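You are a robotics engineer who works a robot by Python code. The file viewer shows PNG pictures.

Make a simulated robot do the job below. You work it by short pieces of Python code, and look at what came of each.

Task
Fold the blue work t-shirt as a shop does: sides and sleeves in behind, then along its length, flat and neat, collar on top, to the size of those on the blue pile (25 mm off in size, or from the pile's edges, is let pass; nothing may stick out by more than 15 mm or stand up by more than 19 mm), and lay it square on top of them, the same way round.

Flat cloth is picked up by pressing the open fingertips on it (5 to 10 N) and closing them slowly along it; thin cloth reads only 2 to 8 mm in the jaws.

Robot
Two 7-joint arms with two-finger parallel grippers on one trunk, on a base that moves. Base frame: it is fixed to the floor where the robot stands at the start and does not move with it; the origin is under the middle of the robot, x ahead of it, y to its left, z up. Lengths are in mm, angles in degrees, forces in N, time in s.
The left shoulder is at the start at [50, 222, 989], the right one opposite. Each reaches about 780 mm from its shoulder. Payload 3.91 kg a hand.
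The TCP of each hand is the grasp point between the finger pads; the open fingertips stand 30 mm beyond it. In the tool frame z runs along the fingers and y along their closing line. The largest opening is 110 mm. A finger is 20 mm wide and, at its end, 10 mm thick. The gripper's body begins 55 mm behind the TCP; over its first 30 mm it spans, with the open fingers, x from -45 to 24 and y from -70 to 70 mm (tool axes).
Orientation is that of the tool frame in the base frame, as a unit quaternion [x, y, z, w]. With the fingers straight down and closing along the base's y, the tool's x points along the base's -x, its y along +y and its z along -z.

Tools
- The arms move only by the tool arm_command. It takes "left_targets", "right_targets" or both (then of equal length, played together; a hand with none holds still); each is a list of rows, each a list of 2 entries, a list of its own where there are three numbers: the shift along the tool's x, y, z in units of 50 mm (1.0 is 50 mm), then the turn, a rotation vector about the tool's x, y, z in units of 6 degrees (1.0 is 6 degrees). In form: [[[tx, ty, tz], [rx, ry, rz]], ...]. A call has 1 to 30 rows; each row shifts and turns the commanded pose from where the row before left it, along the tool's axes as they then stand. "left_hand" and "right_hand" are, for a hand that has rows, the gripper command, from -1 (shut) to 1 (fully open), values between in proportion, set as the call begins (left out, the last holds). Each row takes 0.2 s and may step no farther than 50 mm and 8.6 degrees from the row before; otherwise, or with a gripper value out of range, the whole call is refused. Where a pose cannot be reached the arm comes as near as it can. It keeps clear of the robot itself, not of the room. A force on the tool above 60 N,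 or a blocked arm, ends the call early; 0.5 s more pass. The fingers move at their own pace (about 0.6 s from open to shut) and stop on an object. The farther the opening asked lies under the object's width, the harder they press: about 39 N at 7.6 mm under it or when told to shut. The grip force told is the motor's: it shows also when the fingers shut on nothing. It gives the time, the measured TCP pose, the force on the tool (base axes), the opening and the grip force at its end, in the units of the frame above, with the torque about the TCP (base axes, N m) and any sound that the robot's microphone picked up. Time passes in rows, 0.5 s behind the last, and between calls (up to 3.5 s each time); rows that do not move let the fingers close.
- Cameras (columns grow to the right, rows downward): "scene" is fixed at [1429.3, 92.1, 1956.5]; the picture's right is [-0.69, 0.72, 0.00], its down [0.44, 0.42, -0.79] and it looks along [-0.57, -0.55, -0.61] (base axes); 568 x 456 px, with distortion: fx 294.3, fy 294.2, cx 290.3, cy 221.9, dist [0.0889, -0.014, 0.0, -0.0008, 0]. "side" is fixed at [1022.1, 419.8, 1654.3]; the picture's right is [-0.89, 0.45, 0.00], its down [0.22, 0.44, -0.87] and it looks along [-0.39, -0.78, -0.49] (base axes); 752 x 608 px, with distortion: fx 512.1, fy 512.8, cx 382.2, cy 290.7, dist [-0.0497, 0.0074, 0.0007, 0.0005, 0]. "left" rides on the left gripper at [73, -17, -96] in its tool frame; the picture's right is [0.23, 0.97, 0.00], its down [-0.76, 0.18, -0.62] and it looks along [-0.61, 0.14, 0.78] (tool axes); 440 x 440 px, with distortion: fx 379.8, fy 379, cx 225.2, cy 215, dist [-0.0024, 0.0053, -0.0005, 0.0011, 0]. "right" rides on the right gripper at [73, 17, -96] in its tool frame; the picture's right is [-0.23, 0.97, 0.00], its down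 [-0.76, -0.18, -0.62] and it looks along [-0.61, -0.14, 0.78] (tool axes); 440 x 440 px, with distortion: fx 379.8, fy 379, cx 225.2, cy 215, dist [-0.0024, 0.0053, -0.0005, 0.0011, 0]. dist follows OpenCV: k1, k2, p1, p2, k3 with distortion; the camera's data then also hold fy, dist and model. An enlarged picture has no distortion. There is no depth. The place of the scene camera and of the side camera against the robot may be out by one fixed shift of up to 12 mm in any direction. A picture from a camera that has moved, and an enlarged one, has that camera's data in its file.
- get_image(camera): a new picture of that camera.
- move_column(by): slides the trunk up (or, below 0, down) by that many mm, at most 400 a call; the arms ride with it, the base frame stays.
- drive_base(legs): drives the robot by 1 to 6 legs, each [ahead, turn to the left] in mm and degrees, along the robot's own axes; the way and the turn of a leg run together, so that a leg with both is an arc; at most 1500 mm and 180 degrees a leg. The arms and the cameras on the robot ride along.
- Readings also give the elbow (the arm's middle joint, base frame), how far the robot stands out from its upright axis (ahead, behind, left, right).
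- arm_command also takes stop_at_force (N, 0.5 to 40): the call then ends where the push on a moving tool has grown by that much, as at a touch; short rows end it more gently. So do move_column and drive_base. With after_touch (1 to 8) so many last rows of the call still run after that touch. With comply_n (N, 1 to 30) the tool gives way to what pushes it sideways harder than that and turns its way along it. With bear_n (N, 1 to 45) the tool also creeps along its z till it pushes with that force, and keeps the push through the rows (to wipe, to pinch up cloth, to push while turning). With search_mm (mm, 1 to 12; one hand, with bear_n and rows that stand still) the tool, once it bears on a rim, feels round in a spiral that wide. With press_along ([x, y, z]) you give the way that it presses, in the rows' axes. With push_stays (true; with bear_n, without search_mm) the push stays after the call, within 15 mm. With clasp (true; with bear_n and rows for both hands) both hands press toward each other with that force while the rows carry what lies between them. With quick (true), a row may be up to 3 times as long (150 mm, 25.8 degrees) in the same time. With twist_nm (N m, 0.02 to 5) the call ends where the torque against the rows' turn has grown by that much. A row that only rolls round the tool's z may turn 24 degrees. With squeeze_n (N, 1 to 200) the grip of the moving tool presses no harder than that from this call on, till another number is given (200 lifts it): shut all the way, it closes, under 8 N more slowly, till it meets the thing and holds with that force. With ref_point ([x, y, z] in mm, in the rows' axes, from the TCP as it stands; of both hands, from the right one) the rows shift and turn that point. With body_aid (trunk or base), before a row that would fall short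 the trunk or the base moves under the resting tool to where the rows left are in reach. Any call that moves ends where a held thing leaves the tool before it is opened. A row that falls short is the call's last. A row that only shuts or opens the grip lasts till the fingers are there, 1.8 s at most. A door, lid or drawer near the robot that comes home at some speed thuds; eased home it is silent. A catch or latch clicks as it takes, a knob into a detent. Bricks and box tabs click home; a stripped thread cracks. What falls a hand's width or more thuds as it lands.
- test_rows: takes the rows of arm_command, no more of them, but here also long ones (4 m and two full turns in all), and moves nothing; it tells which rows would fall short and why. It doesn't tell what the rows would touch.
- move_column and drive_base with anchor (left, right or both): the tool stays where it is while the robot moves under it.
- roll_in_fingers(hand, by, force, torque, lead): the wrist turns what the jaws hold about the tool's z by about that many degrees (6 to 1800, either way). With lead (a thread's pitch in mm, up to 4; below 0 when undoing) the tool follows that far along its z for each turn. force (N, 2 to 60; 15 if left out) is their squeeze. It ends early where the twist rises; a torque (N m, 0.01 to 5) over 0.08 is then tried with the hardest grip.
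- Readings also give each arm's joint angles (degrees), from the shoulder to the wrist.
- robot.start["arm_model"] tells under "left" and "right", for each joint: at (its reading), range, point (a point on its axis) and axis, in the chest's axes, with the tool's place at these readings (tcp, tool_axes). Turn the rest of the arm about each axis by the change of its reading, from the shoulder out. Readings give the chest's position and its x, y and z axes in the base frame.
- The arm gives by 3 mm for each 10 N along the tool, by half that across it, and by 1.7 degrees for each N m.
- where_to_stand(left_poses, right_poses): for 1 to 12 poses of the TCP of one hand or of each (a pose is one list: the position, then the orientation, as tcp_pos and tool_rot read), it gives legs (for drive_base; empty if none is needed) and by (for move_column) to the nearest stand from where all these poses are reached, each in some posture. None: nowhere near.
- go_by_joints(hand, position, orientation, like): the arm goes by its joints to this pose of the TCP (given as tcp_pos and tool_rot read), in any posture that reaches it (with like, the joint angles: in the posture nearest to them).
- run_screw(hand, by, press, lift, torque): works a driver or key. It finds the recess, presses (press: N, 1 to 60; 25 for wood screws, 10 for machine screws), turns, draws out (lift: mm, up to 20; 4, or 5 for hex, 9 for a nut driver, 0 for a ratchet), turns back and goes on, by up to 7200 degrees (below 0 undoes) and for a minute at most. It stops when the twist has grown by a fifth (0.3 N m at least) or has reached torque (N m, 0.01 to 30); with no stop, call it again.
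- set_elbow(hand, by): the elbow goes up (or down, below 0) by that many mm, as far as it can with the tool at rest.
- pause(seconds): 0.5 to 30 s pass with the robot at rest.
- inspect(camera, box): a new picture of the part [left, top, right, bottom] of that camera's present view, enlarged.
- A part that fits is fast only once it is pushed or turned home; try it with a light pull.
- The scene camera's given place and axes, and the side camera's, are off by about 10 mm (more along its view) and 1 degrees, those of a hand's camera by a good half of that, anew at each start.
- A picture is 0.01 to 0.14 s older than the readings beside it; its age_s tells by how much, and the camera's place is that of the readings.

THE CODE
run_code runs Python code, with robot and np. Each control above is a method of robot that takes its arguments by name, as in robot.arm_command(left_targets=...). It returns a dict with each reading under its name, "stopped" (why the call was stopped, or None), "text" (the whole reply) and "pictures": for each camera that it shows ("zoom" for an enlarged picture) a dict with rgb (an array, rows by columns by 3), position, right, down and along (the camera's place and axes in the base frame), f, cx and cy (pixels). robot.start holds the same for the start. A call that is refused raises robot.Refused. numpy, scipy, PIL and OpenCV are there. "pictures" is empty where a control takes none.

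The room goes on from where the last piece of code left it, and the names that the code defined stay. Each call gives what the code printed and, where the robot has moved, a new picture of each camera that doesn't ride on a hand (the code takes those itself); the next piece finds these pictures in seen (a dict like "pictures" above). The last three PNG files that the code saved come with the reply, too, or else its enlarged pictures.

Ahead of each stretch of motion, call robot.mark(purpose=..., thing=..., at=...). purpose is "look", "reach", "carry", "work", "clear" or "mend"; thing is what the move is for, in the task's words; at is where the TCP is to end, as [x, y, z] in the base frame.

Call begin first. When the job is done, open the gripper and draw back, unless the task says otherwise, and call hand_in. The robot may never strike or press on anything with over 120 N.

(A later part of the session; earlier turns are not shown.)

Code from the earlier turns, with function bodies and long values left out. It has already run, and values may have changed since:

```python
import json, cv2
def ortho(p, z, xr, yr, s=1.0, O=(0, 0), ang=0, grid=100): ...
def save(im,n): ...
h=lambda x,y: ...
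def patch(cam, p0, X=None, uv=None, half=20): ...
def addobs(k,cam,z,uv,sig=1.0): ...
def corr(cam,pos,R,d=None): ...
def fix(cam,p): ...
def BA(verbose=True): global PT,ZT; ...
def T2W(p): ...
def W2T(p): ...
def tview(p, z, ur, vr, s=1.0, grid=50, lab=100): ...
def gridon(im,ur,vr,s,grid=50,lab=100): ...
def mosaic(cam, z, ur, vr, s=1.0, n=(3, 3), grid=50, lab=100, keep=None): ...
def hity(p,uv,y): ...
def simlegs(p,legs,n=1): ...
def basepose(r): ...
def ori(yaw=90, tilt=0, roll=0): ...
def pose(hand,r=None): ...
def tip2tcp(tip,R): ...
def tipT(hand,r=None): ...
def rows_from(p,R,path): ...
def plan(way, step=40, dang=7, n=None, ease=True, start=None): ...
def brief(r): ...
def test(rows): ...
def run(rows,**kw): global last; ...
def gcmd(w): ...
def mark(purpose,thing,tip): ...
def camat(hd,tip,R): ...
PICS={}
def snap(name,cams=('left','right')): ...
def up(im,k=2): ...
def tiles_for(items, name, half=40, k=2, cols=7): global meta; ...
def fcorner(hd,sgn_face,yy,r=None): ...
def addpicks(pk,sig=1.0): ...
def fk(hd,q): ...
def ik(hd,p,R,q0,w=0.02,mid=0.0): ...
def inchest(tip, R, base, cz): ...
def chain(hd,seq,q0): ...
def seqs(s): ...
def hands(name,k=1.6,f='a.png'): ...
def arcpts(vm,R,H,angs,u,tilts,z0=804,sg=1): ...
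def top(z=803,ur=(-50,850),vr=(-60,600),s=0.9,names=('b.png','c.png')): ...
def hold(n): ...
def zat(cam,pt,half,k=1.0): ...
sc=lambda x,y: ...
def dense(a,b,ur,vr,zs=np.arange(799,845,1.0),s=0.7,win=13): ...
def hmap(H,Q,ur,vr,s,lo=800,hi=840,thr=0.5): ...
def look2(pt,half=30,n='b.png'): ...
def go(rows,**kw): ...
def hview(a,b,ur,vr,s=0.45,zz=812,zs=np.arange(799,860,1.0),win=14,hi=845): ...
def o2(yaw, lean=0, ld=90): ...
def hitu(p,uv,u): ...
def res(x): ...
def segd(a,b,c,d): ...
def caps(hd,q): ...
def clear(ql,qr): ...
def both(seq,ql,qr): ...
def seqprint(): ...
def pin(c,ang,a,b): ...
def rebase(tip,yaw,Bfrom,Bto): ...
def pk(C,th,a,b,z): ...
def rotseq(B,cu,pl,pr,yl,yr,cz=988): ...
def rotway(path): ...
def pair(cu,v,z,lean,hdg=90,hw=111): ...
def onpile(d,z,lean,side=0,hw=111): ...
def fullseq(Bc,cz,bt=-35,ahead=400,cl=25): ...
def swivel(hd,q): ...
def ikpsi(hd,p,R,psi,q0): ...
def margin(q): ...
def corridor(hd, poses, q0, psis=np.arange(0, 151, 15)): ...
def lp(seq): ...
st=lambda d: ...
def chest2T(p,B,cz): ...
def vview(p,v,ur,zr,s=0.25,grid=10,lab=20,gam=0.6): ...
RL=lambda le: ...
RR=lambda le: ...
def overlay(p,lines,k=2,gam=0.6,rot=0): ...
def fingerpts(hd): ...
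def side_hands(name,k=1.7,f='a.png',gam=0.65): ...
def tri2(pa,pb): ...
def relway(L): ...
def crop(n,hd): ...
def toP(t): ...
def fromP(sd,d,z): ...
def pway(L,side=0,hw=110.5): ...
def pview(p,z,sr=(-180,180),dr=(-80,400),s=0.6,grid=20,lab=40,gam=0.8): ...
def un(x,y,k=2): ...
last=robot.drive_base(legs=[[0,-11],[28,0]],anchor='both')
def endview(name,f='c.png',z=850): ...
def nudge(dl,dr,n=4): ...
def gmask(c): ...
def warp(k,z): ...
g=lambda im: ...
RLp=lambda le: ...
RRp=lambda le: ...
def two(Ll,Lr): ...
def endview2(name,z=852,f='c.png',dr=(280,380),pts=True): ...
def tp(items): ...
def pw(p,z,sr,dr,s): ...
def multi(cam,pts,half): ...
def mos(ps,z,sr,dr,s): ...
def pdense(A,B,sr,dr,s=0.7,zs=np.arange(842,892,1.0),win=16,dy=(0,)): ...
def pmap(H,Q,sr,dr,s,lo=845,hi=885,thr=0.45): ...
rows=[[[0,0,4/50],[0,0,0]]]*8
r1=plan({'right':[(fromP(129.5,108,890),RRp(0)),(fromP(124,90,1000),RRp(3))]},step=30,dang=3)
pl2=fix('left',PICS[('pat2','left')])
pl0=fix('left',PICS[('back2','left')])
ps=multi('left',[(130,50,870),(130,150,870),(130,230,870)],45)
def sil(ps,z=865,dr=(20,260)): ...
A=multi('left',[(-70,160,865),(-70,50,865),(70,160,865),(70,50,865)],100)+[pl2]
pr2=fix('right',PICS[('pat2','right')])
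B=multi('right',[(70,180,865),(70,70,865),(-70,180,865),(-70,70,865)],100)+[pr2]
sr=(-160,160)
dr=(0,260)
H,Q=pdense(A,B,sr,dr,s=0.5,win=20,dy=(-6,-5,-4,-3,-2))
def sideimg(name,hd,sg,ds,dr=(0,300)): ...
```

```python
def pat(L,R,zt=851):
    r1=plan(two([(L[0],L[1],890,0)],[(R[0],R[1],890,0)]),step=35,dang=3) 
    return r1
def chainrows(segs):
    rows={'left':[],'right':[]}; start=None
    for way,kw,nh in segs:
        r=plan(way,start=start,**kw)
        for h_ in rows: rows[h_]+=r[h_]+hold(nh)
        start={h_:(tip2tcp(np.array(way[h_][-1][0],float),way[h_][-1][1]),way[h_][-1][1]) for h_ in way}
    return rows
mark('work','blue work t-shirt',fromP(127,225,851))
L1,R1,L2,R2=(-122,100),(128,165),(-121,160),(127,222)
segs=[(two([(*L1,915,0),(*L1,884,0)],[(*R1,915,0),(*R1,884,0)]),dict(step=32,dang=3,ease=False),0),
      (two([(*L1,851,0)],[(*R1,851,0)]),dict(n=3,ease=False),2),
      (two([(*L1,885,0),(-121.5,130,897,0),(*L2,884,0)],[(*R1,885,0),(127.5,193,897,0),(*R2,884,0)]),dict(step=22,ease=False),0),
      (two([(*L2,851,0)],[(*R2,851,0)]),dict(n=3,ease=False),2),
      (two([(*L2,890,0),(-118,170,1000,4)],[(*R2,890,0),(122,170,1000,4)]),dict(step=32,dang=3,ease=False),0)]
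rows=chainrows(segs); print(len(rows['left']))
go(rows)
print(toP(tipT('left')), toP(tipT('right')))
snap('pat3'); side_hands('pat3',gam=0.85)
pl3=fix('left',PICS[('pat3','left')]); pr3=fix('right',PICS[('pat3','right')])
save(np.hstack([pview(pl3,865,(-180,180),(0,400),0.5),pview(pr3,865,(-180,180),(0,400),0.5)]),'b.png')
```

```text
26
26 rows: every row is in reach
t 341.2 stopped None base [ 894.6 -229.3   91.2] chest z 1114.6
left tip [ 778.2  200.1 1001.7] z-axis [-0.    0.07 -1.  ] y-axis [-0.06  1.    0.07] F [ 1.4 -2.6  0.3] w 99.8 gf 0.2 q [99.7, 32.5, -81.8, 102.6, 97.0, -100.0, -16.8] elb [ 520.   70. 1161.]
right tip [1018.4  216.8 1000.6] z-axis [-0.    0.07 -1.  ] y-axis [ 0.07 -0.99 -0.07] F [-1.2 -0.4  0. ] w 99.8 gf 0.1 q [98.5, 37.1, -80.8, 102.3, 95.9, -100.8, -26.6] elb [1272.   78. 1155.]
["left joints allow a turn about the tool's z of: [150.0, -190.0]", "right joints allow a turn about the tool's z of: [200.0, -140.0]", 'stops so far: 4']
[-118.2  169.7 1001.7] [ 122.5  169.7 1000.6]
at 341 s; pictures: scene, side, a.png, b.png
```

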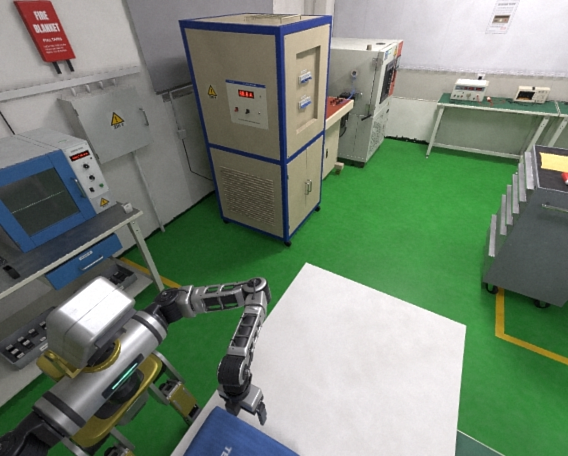

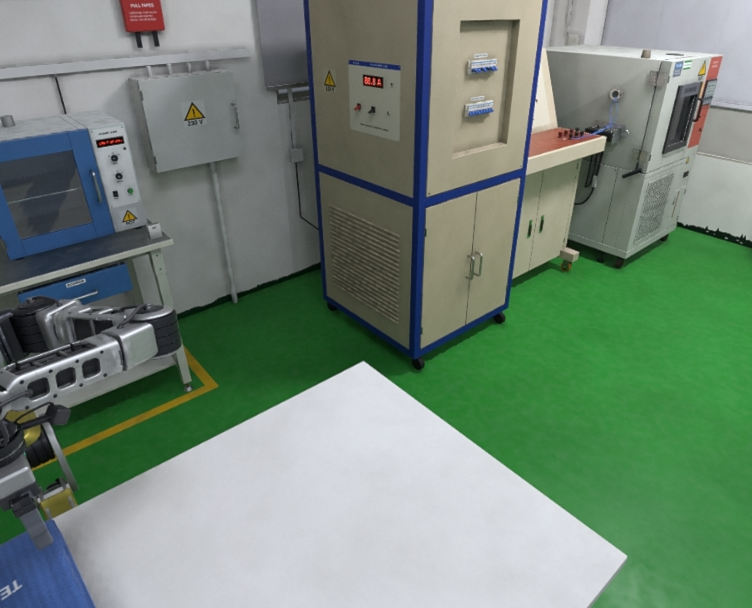

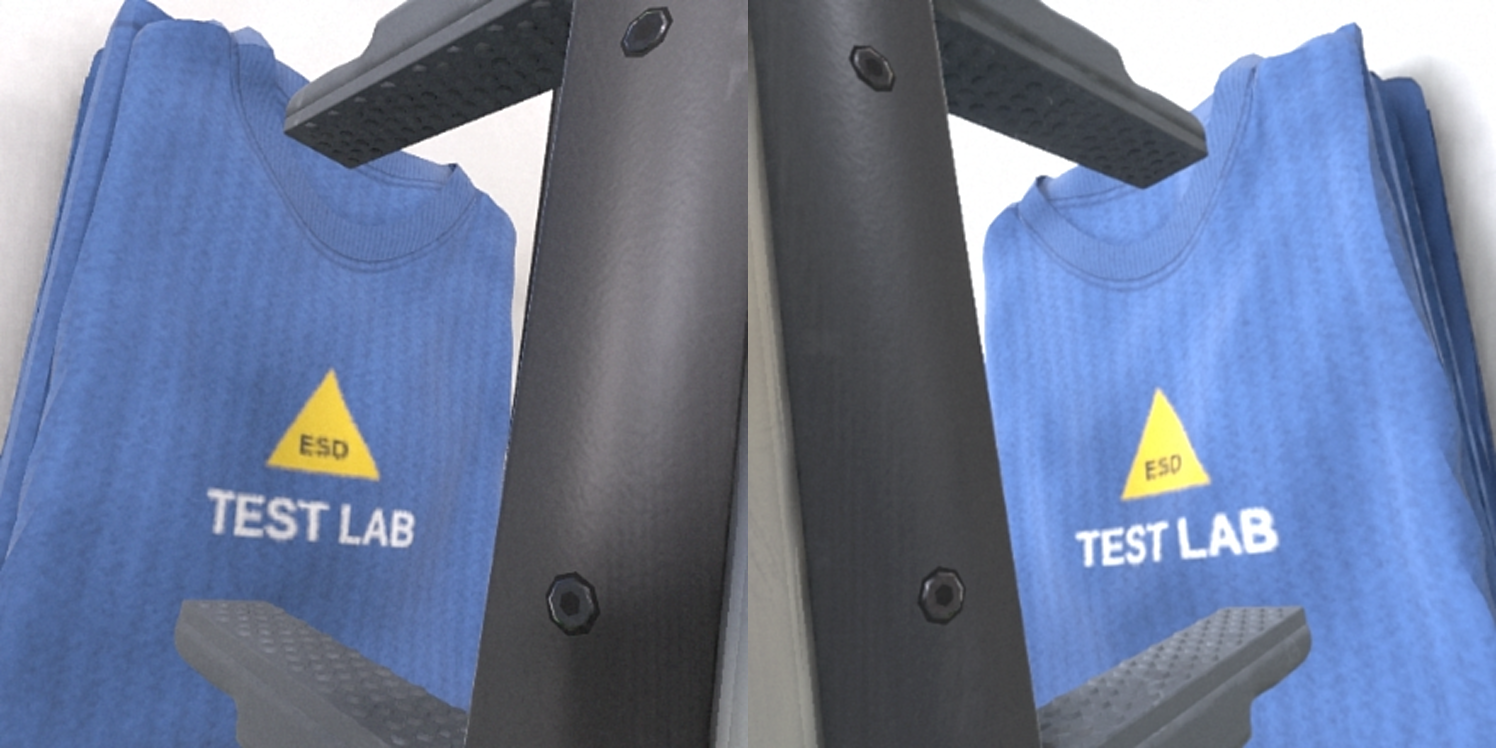

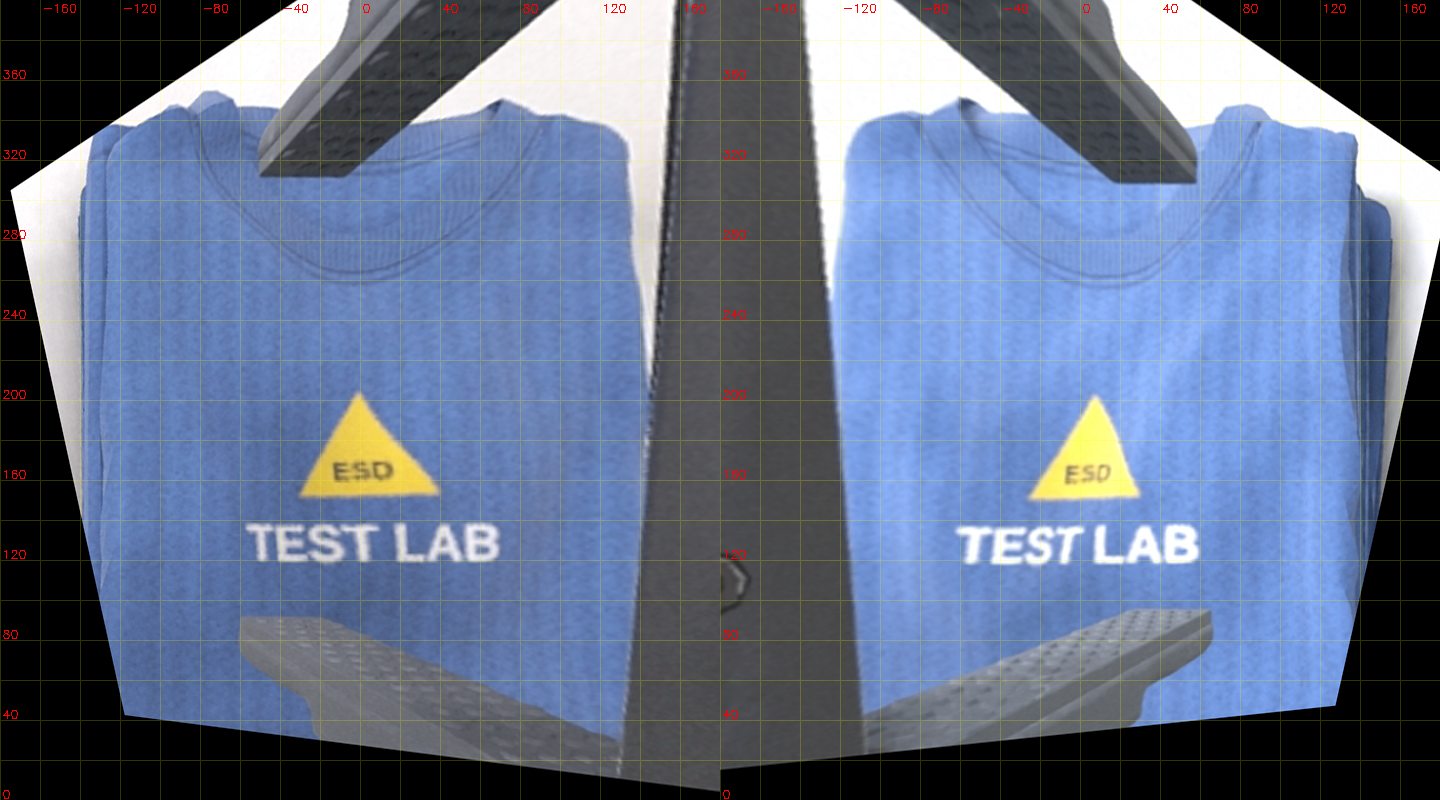

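```python
A=multi('left',[(-70,250,860),(-70,130,860),(70,250,860),(70,130,860)],105)+[pl3]
B=multi('right',[(70,250,860),(70,130,860),(-70,250,860),(-70,130,860)],105)+[pr3]
PICS[('pat3m','left')]=A; PICS[('pat3m','right')]=B
sr=(-160,160); dr=(70,370)
H,Q=pdense(A,B,sr,dr,s=0.5,win=20,dy=(-5,-4,-3,-2))
save(np.hstack([mos(A,865,sr,dr,0.5),pmap(H,Q,sr,dr,0.5)]),'c.png')
print(sil(A,dr=(180,335)))
print(sil(PICS[('back1m','left')],dr=(180,335)))
save(np.vstack([sideimg('pat3side','left',-1,(100,160,220,280,330),dr=(60,360)),sideimg('pat3side','right',1,(100,160,220,280,330),dr=(60,360))]),'a.png')
```

```text
dy -4 {-5: 0.497, -4: 0.509, -3: 0.49, -2: 0.455}
{190: np.float64(144.5), 205: np.float64(144.5), 220: np.float64(143.0), 235: np.float64(142.2), 250: np.float64(140.8), 265: np.float64(137.8), 280: np.float64(135.8), 295: np.float64(135.8), 310: np.float64(133.8), 325: np.float64(133.8)}
{190: np.float64(140.2), 205: np.float64(141.2), 220: np.float64(142.8), 235: np.float64(142.8), 250: np.float64(140.5), 265: np.float64(138.0), 280: np.float64(136.2), 295: np.float64(134.8), 310: np.float64(131.8), 325: np.float64(132.0)}
at 341 s; pictures: c.png, a.png
```

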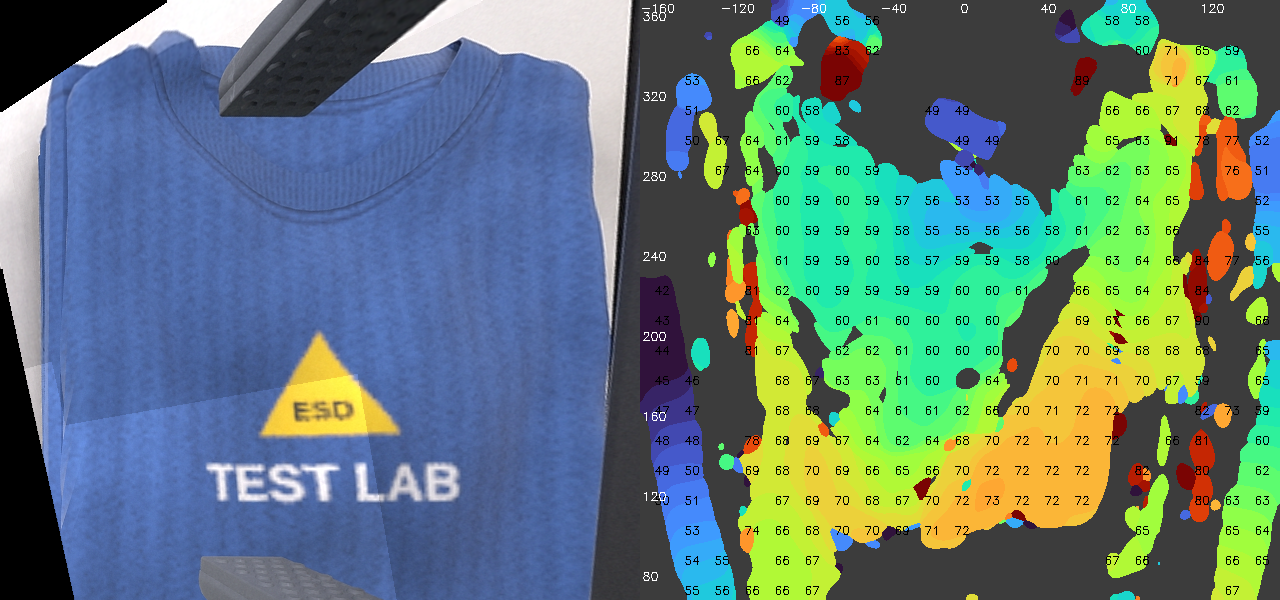

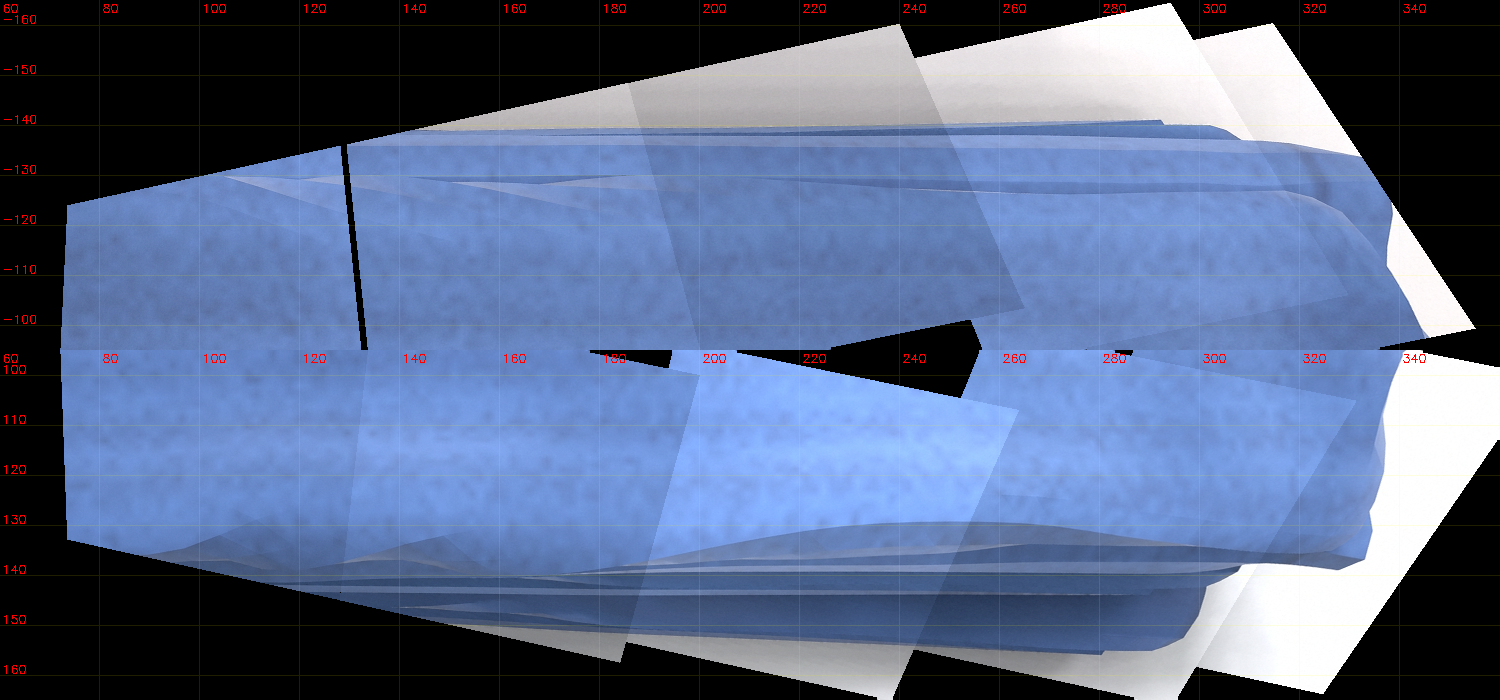

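```python
mark('clear','blue work t-shirt',fromP(0,55,1050))
go(plan(two([(-124,55,1050,4)],[(128,55,1050,4)]),step=35,dang=3))
snap('fin'); side_hands('fin',gam=0.85)
pl4=fix('left',PICS[('fin','left')]); pr4=fix('right',PICS[('fin','right')])
o=[]
for hd in('left','right'):
    ps=multi(hd,[(-110,15,850),(-40,15,850),(40,15,850),(110,15,850)],55)
    sr=(-170,170); dr=(-30,70); s=0.23
    im=mos(ps,850,sr,dr,s); im=(255*(im/255.)**0.75).astype('u1'); g_=im.copy()
    for u in range(-170,170,10): cv2.line(g_,(int((u-sr[0])/s),0),(int((u-sr[0])/s),im.shape[0]),(255,255,0),1)
    for v in range(-30,70,10): cv2.line(g_,(0,int((dr[1]-v)/s)),(im.shape[1],int((dr[1]-v)/s)),(255,255,0),1)
    im=cv2.addWeighted(im,.82,g_,.18,0)
    for u in range(-160,170,20): cv2.putText(im,str(u),(int((u-sr[0])/s)+2,12),0,.4,(255,0,0),1)
    for v in range(-20,70,10): cv2.putText(im,str(v),(2,int((dr[1]-v)/s)-2),0,.4,(255,0,0),1)
    o.append(im)
save(np.vstack(o),'b.png')
A=multi('left',[(-70,160,865),(-70,50,865),(70,160,865),(70,50,865)],95)+[pl4]
B=multi('right',[(70,160,865),(70,50,865),(-70,160,865),(-70,50,865)],95)+[pr4]
sr=(-160,160); dr=(0,240)
H,Q=pdense(A,B,sr,dr,s=0.5,win=20,dy=(-7,-6,-5,-4))
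save(np.hstack([mos(A,865,sr,dr,0.5),pmap(H,Q,sr,dr,0.5)]),'c.png')
print(sil(A))
```

```text
5 rows: every row is in reach
t 342.6 stopped None base [ 894.6 -229.3   91.2] chest z 1114.4
left tip [ 780.3   86.  1048.8] z-axis [-0.01  0.07 -1.  ] y-axis [-0.07  0.99  0.07] F [ 0.7 -1.3 -1.8] w 99.8 gf 0.0 q [111.1, 37.0, -78.7, 122.5, 113.4, -100.6, 1.8] elb [ 501.   44. 1208.]
right tip [1031.7  103.2 1049.8] z-axis [-0.    0.07 -1.  ] y-axis [ 0.07 -1.   -0.07] F [-0.4  0.7  0.8] w 99.8 gf 0.1 q [109.5, 45.4, -77.5, 123.3, 112.6, -103.0, -10.8] elb [1307.   41. 1193.]
["left joints allow a turn about the tool's z of: [180.0, -210.0]", "right joints allow a turn about the tool's z of: [190.0, -160.0]", 'stops so far: 4']
dy -4 {-7: 0.463, -6: 0.528, -5: 0.58, -4: 0.593}
{30: np.float64(138.2), 45: np.float64(143.8), 60: np.float64(145.0), 75: np.float64(145.2), 90: np.float64(145.0), 105: np.float64(143.0), 120: np.float64(142.0), 135: np.float64(144.0), 150: np.float64(143.0), 165: np.float64(141.2), 180: np.float64(142.2), 195: np.float64(143.5), 210: np.float64(143.0), 225: np.float64(141.5), 240: np.float64(140.5), 255: np.float64(139.2)}
at 343 s; pictures: scene, side, a.png, b.png, c.png
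```

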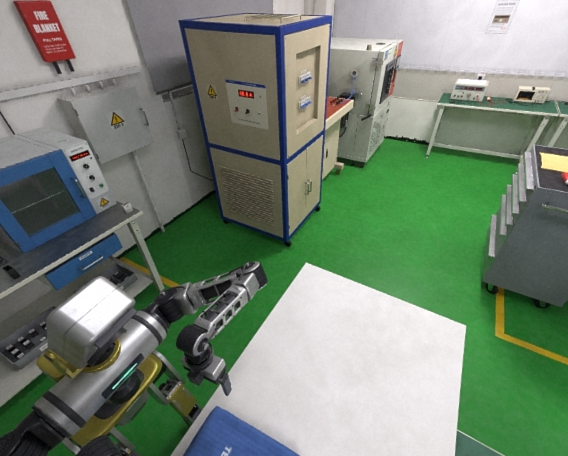

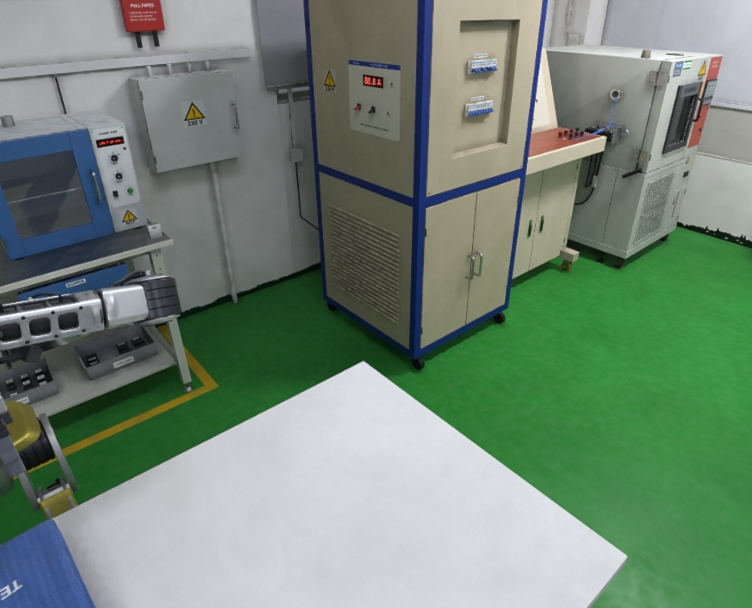

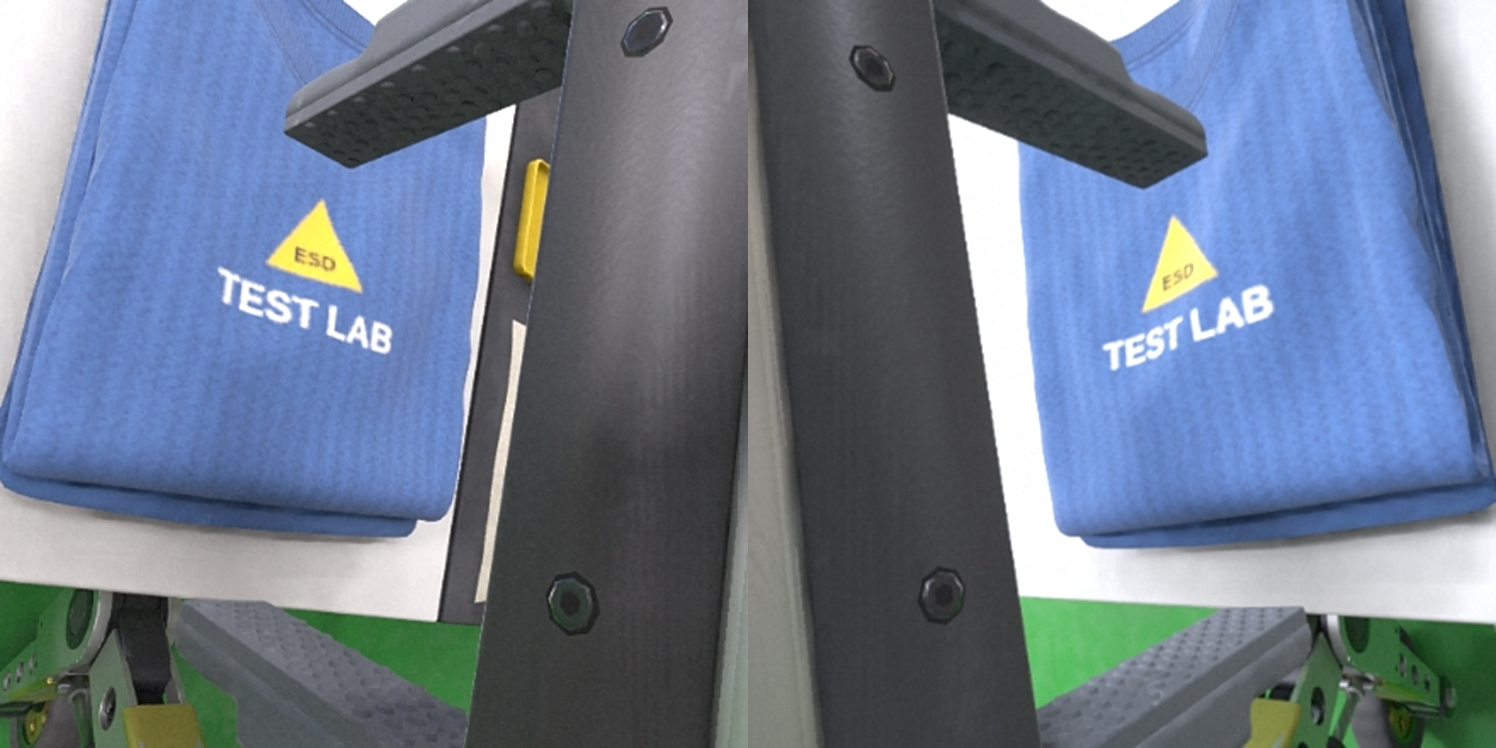

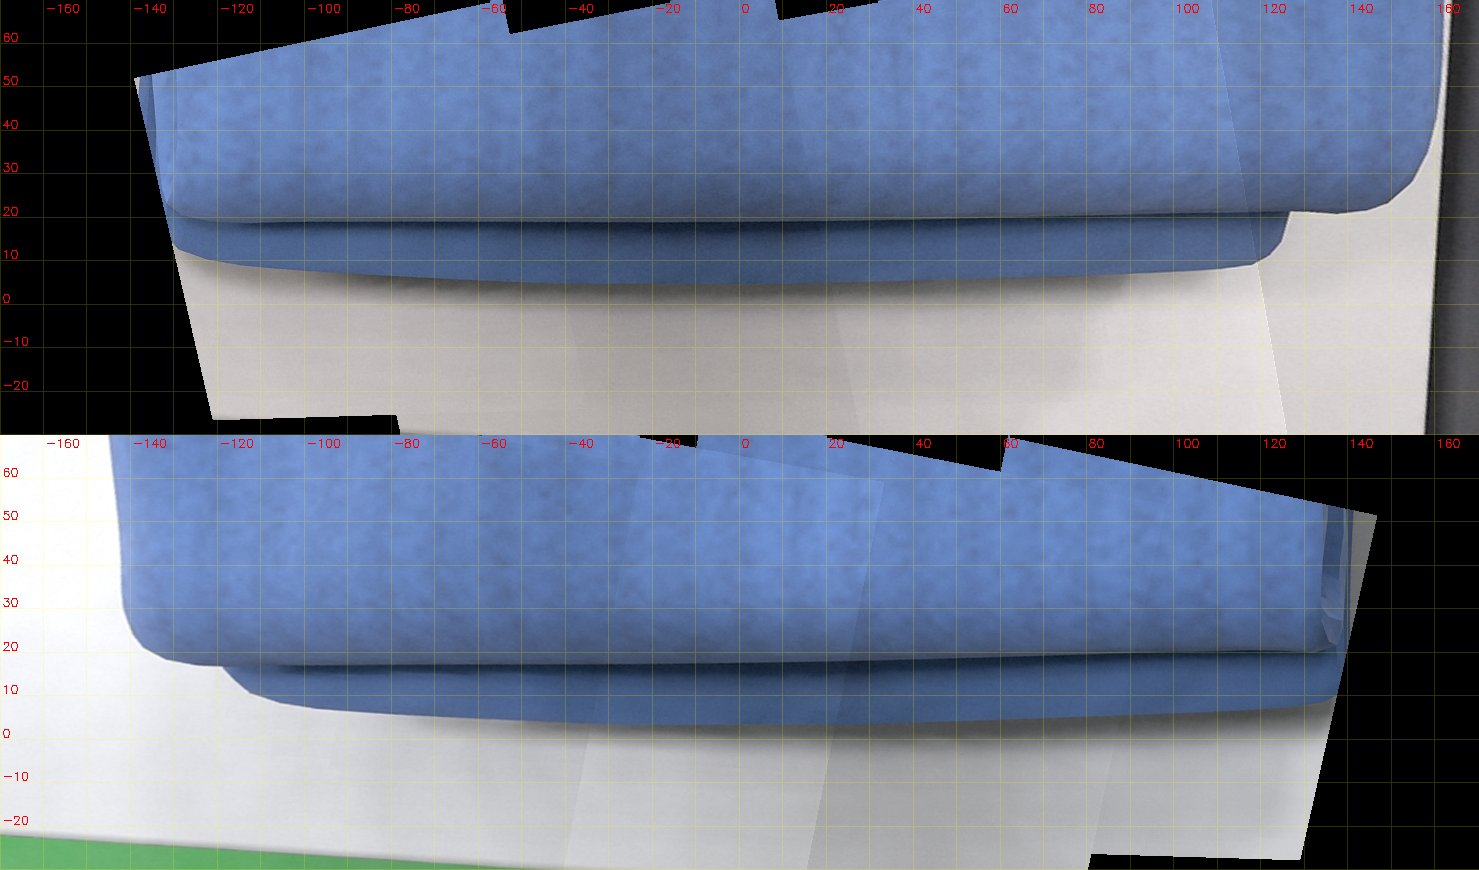

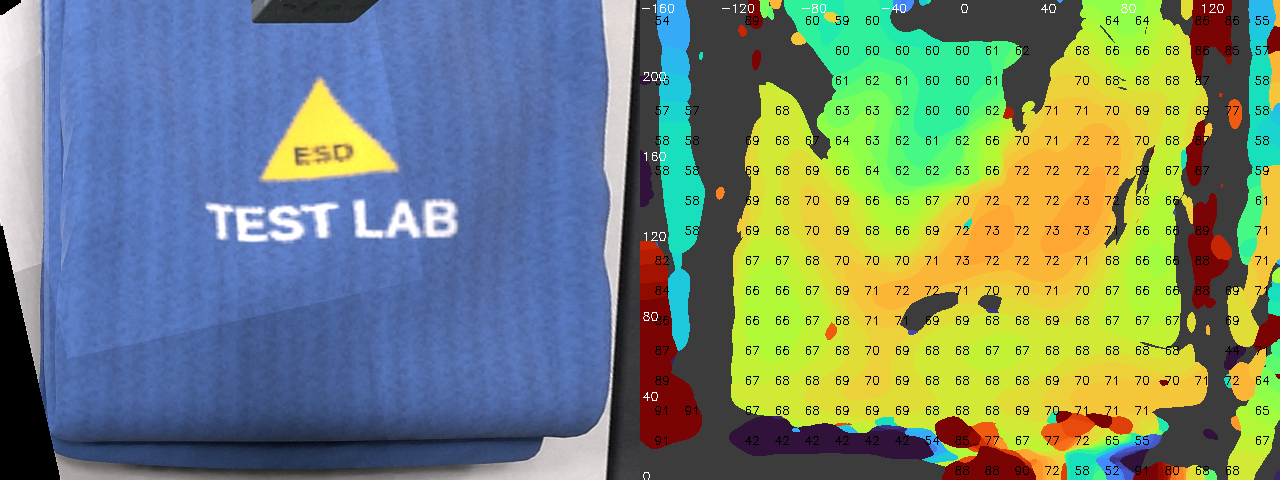

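Request:
hand_in()

```text
Handed in.
```

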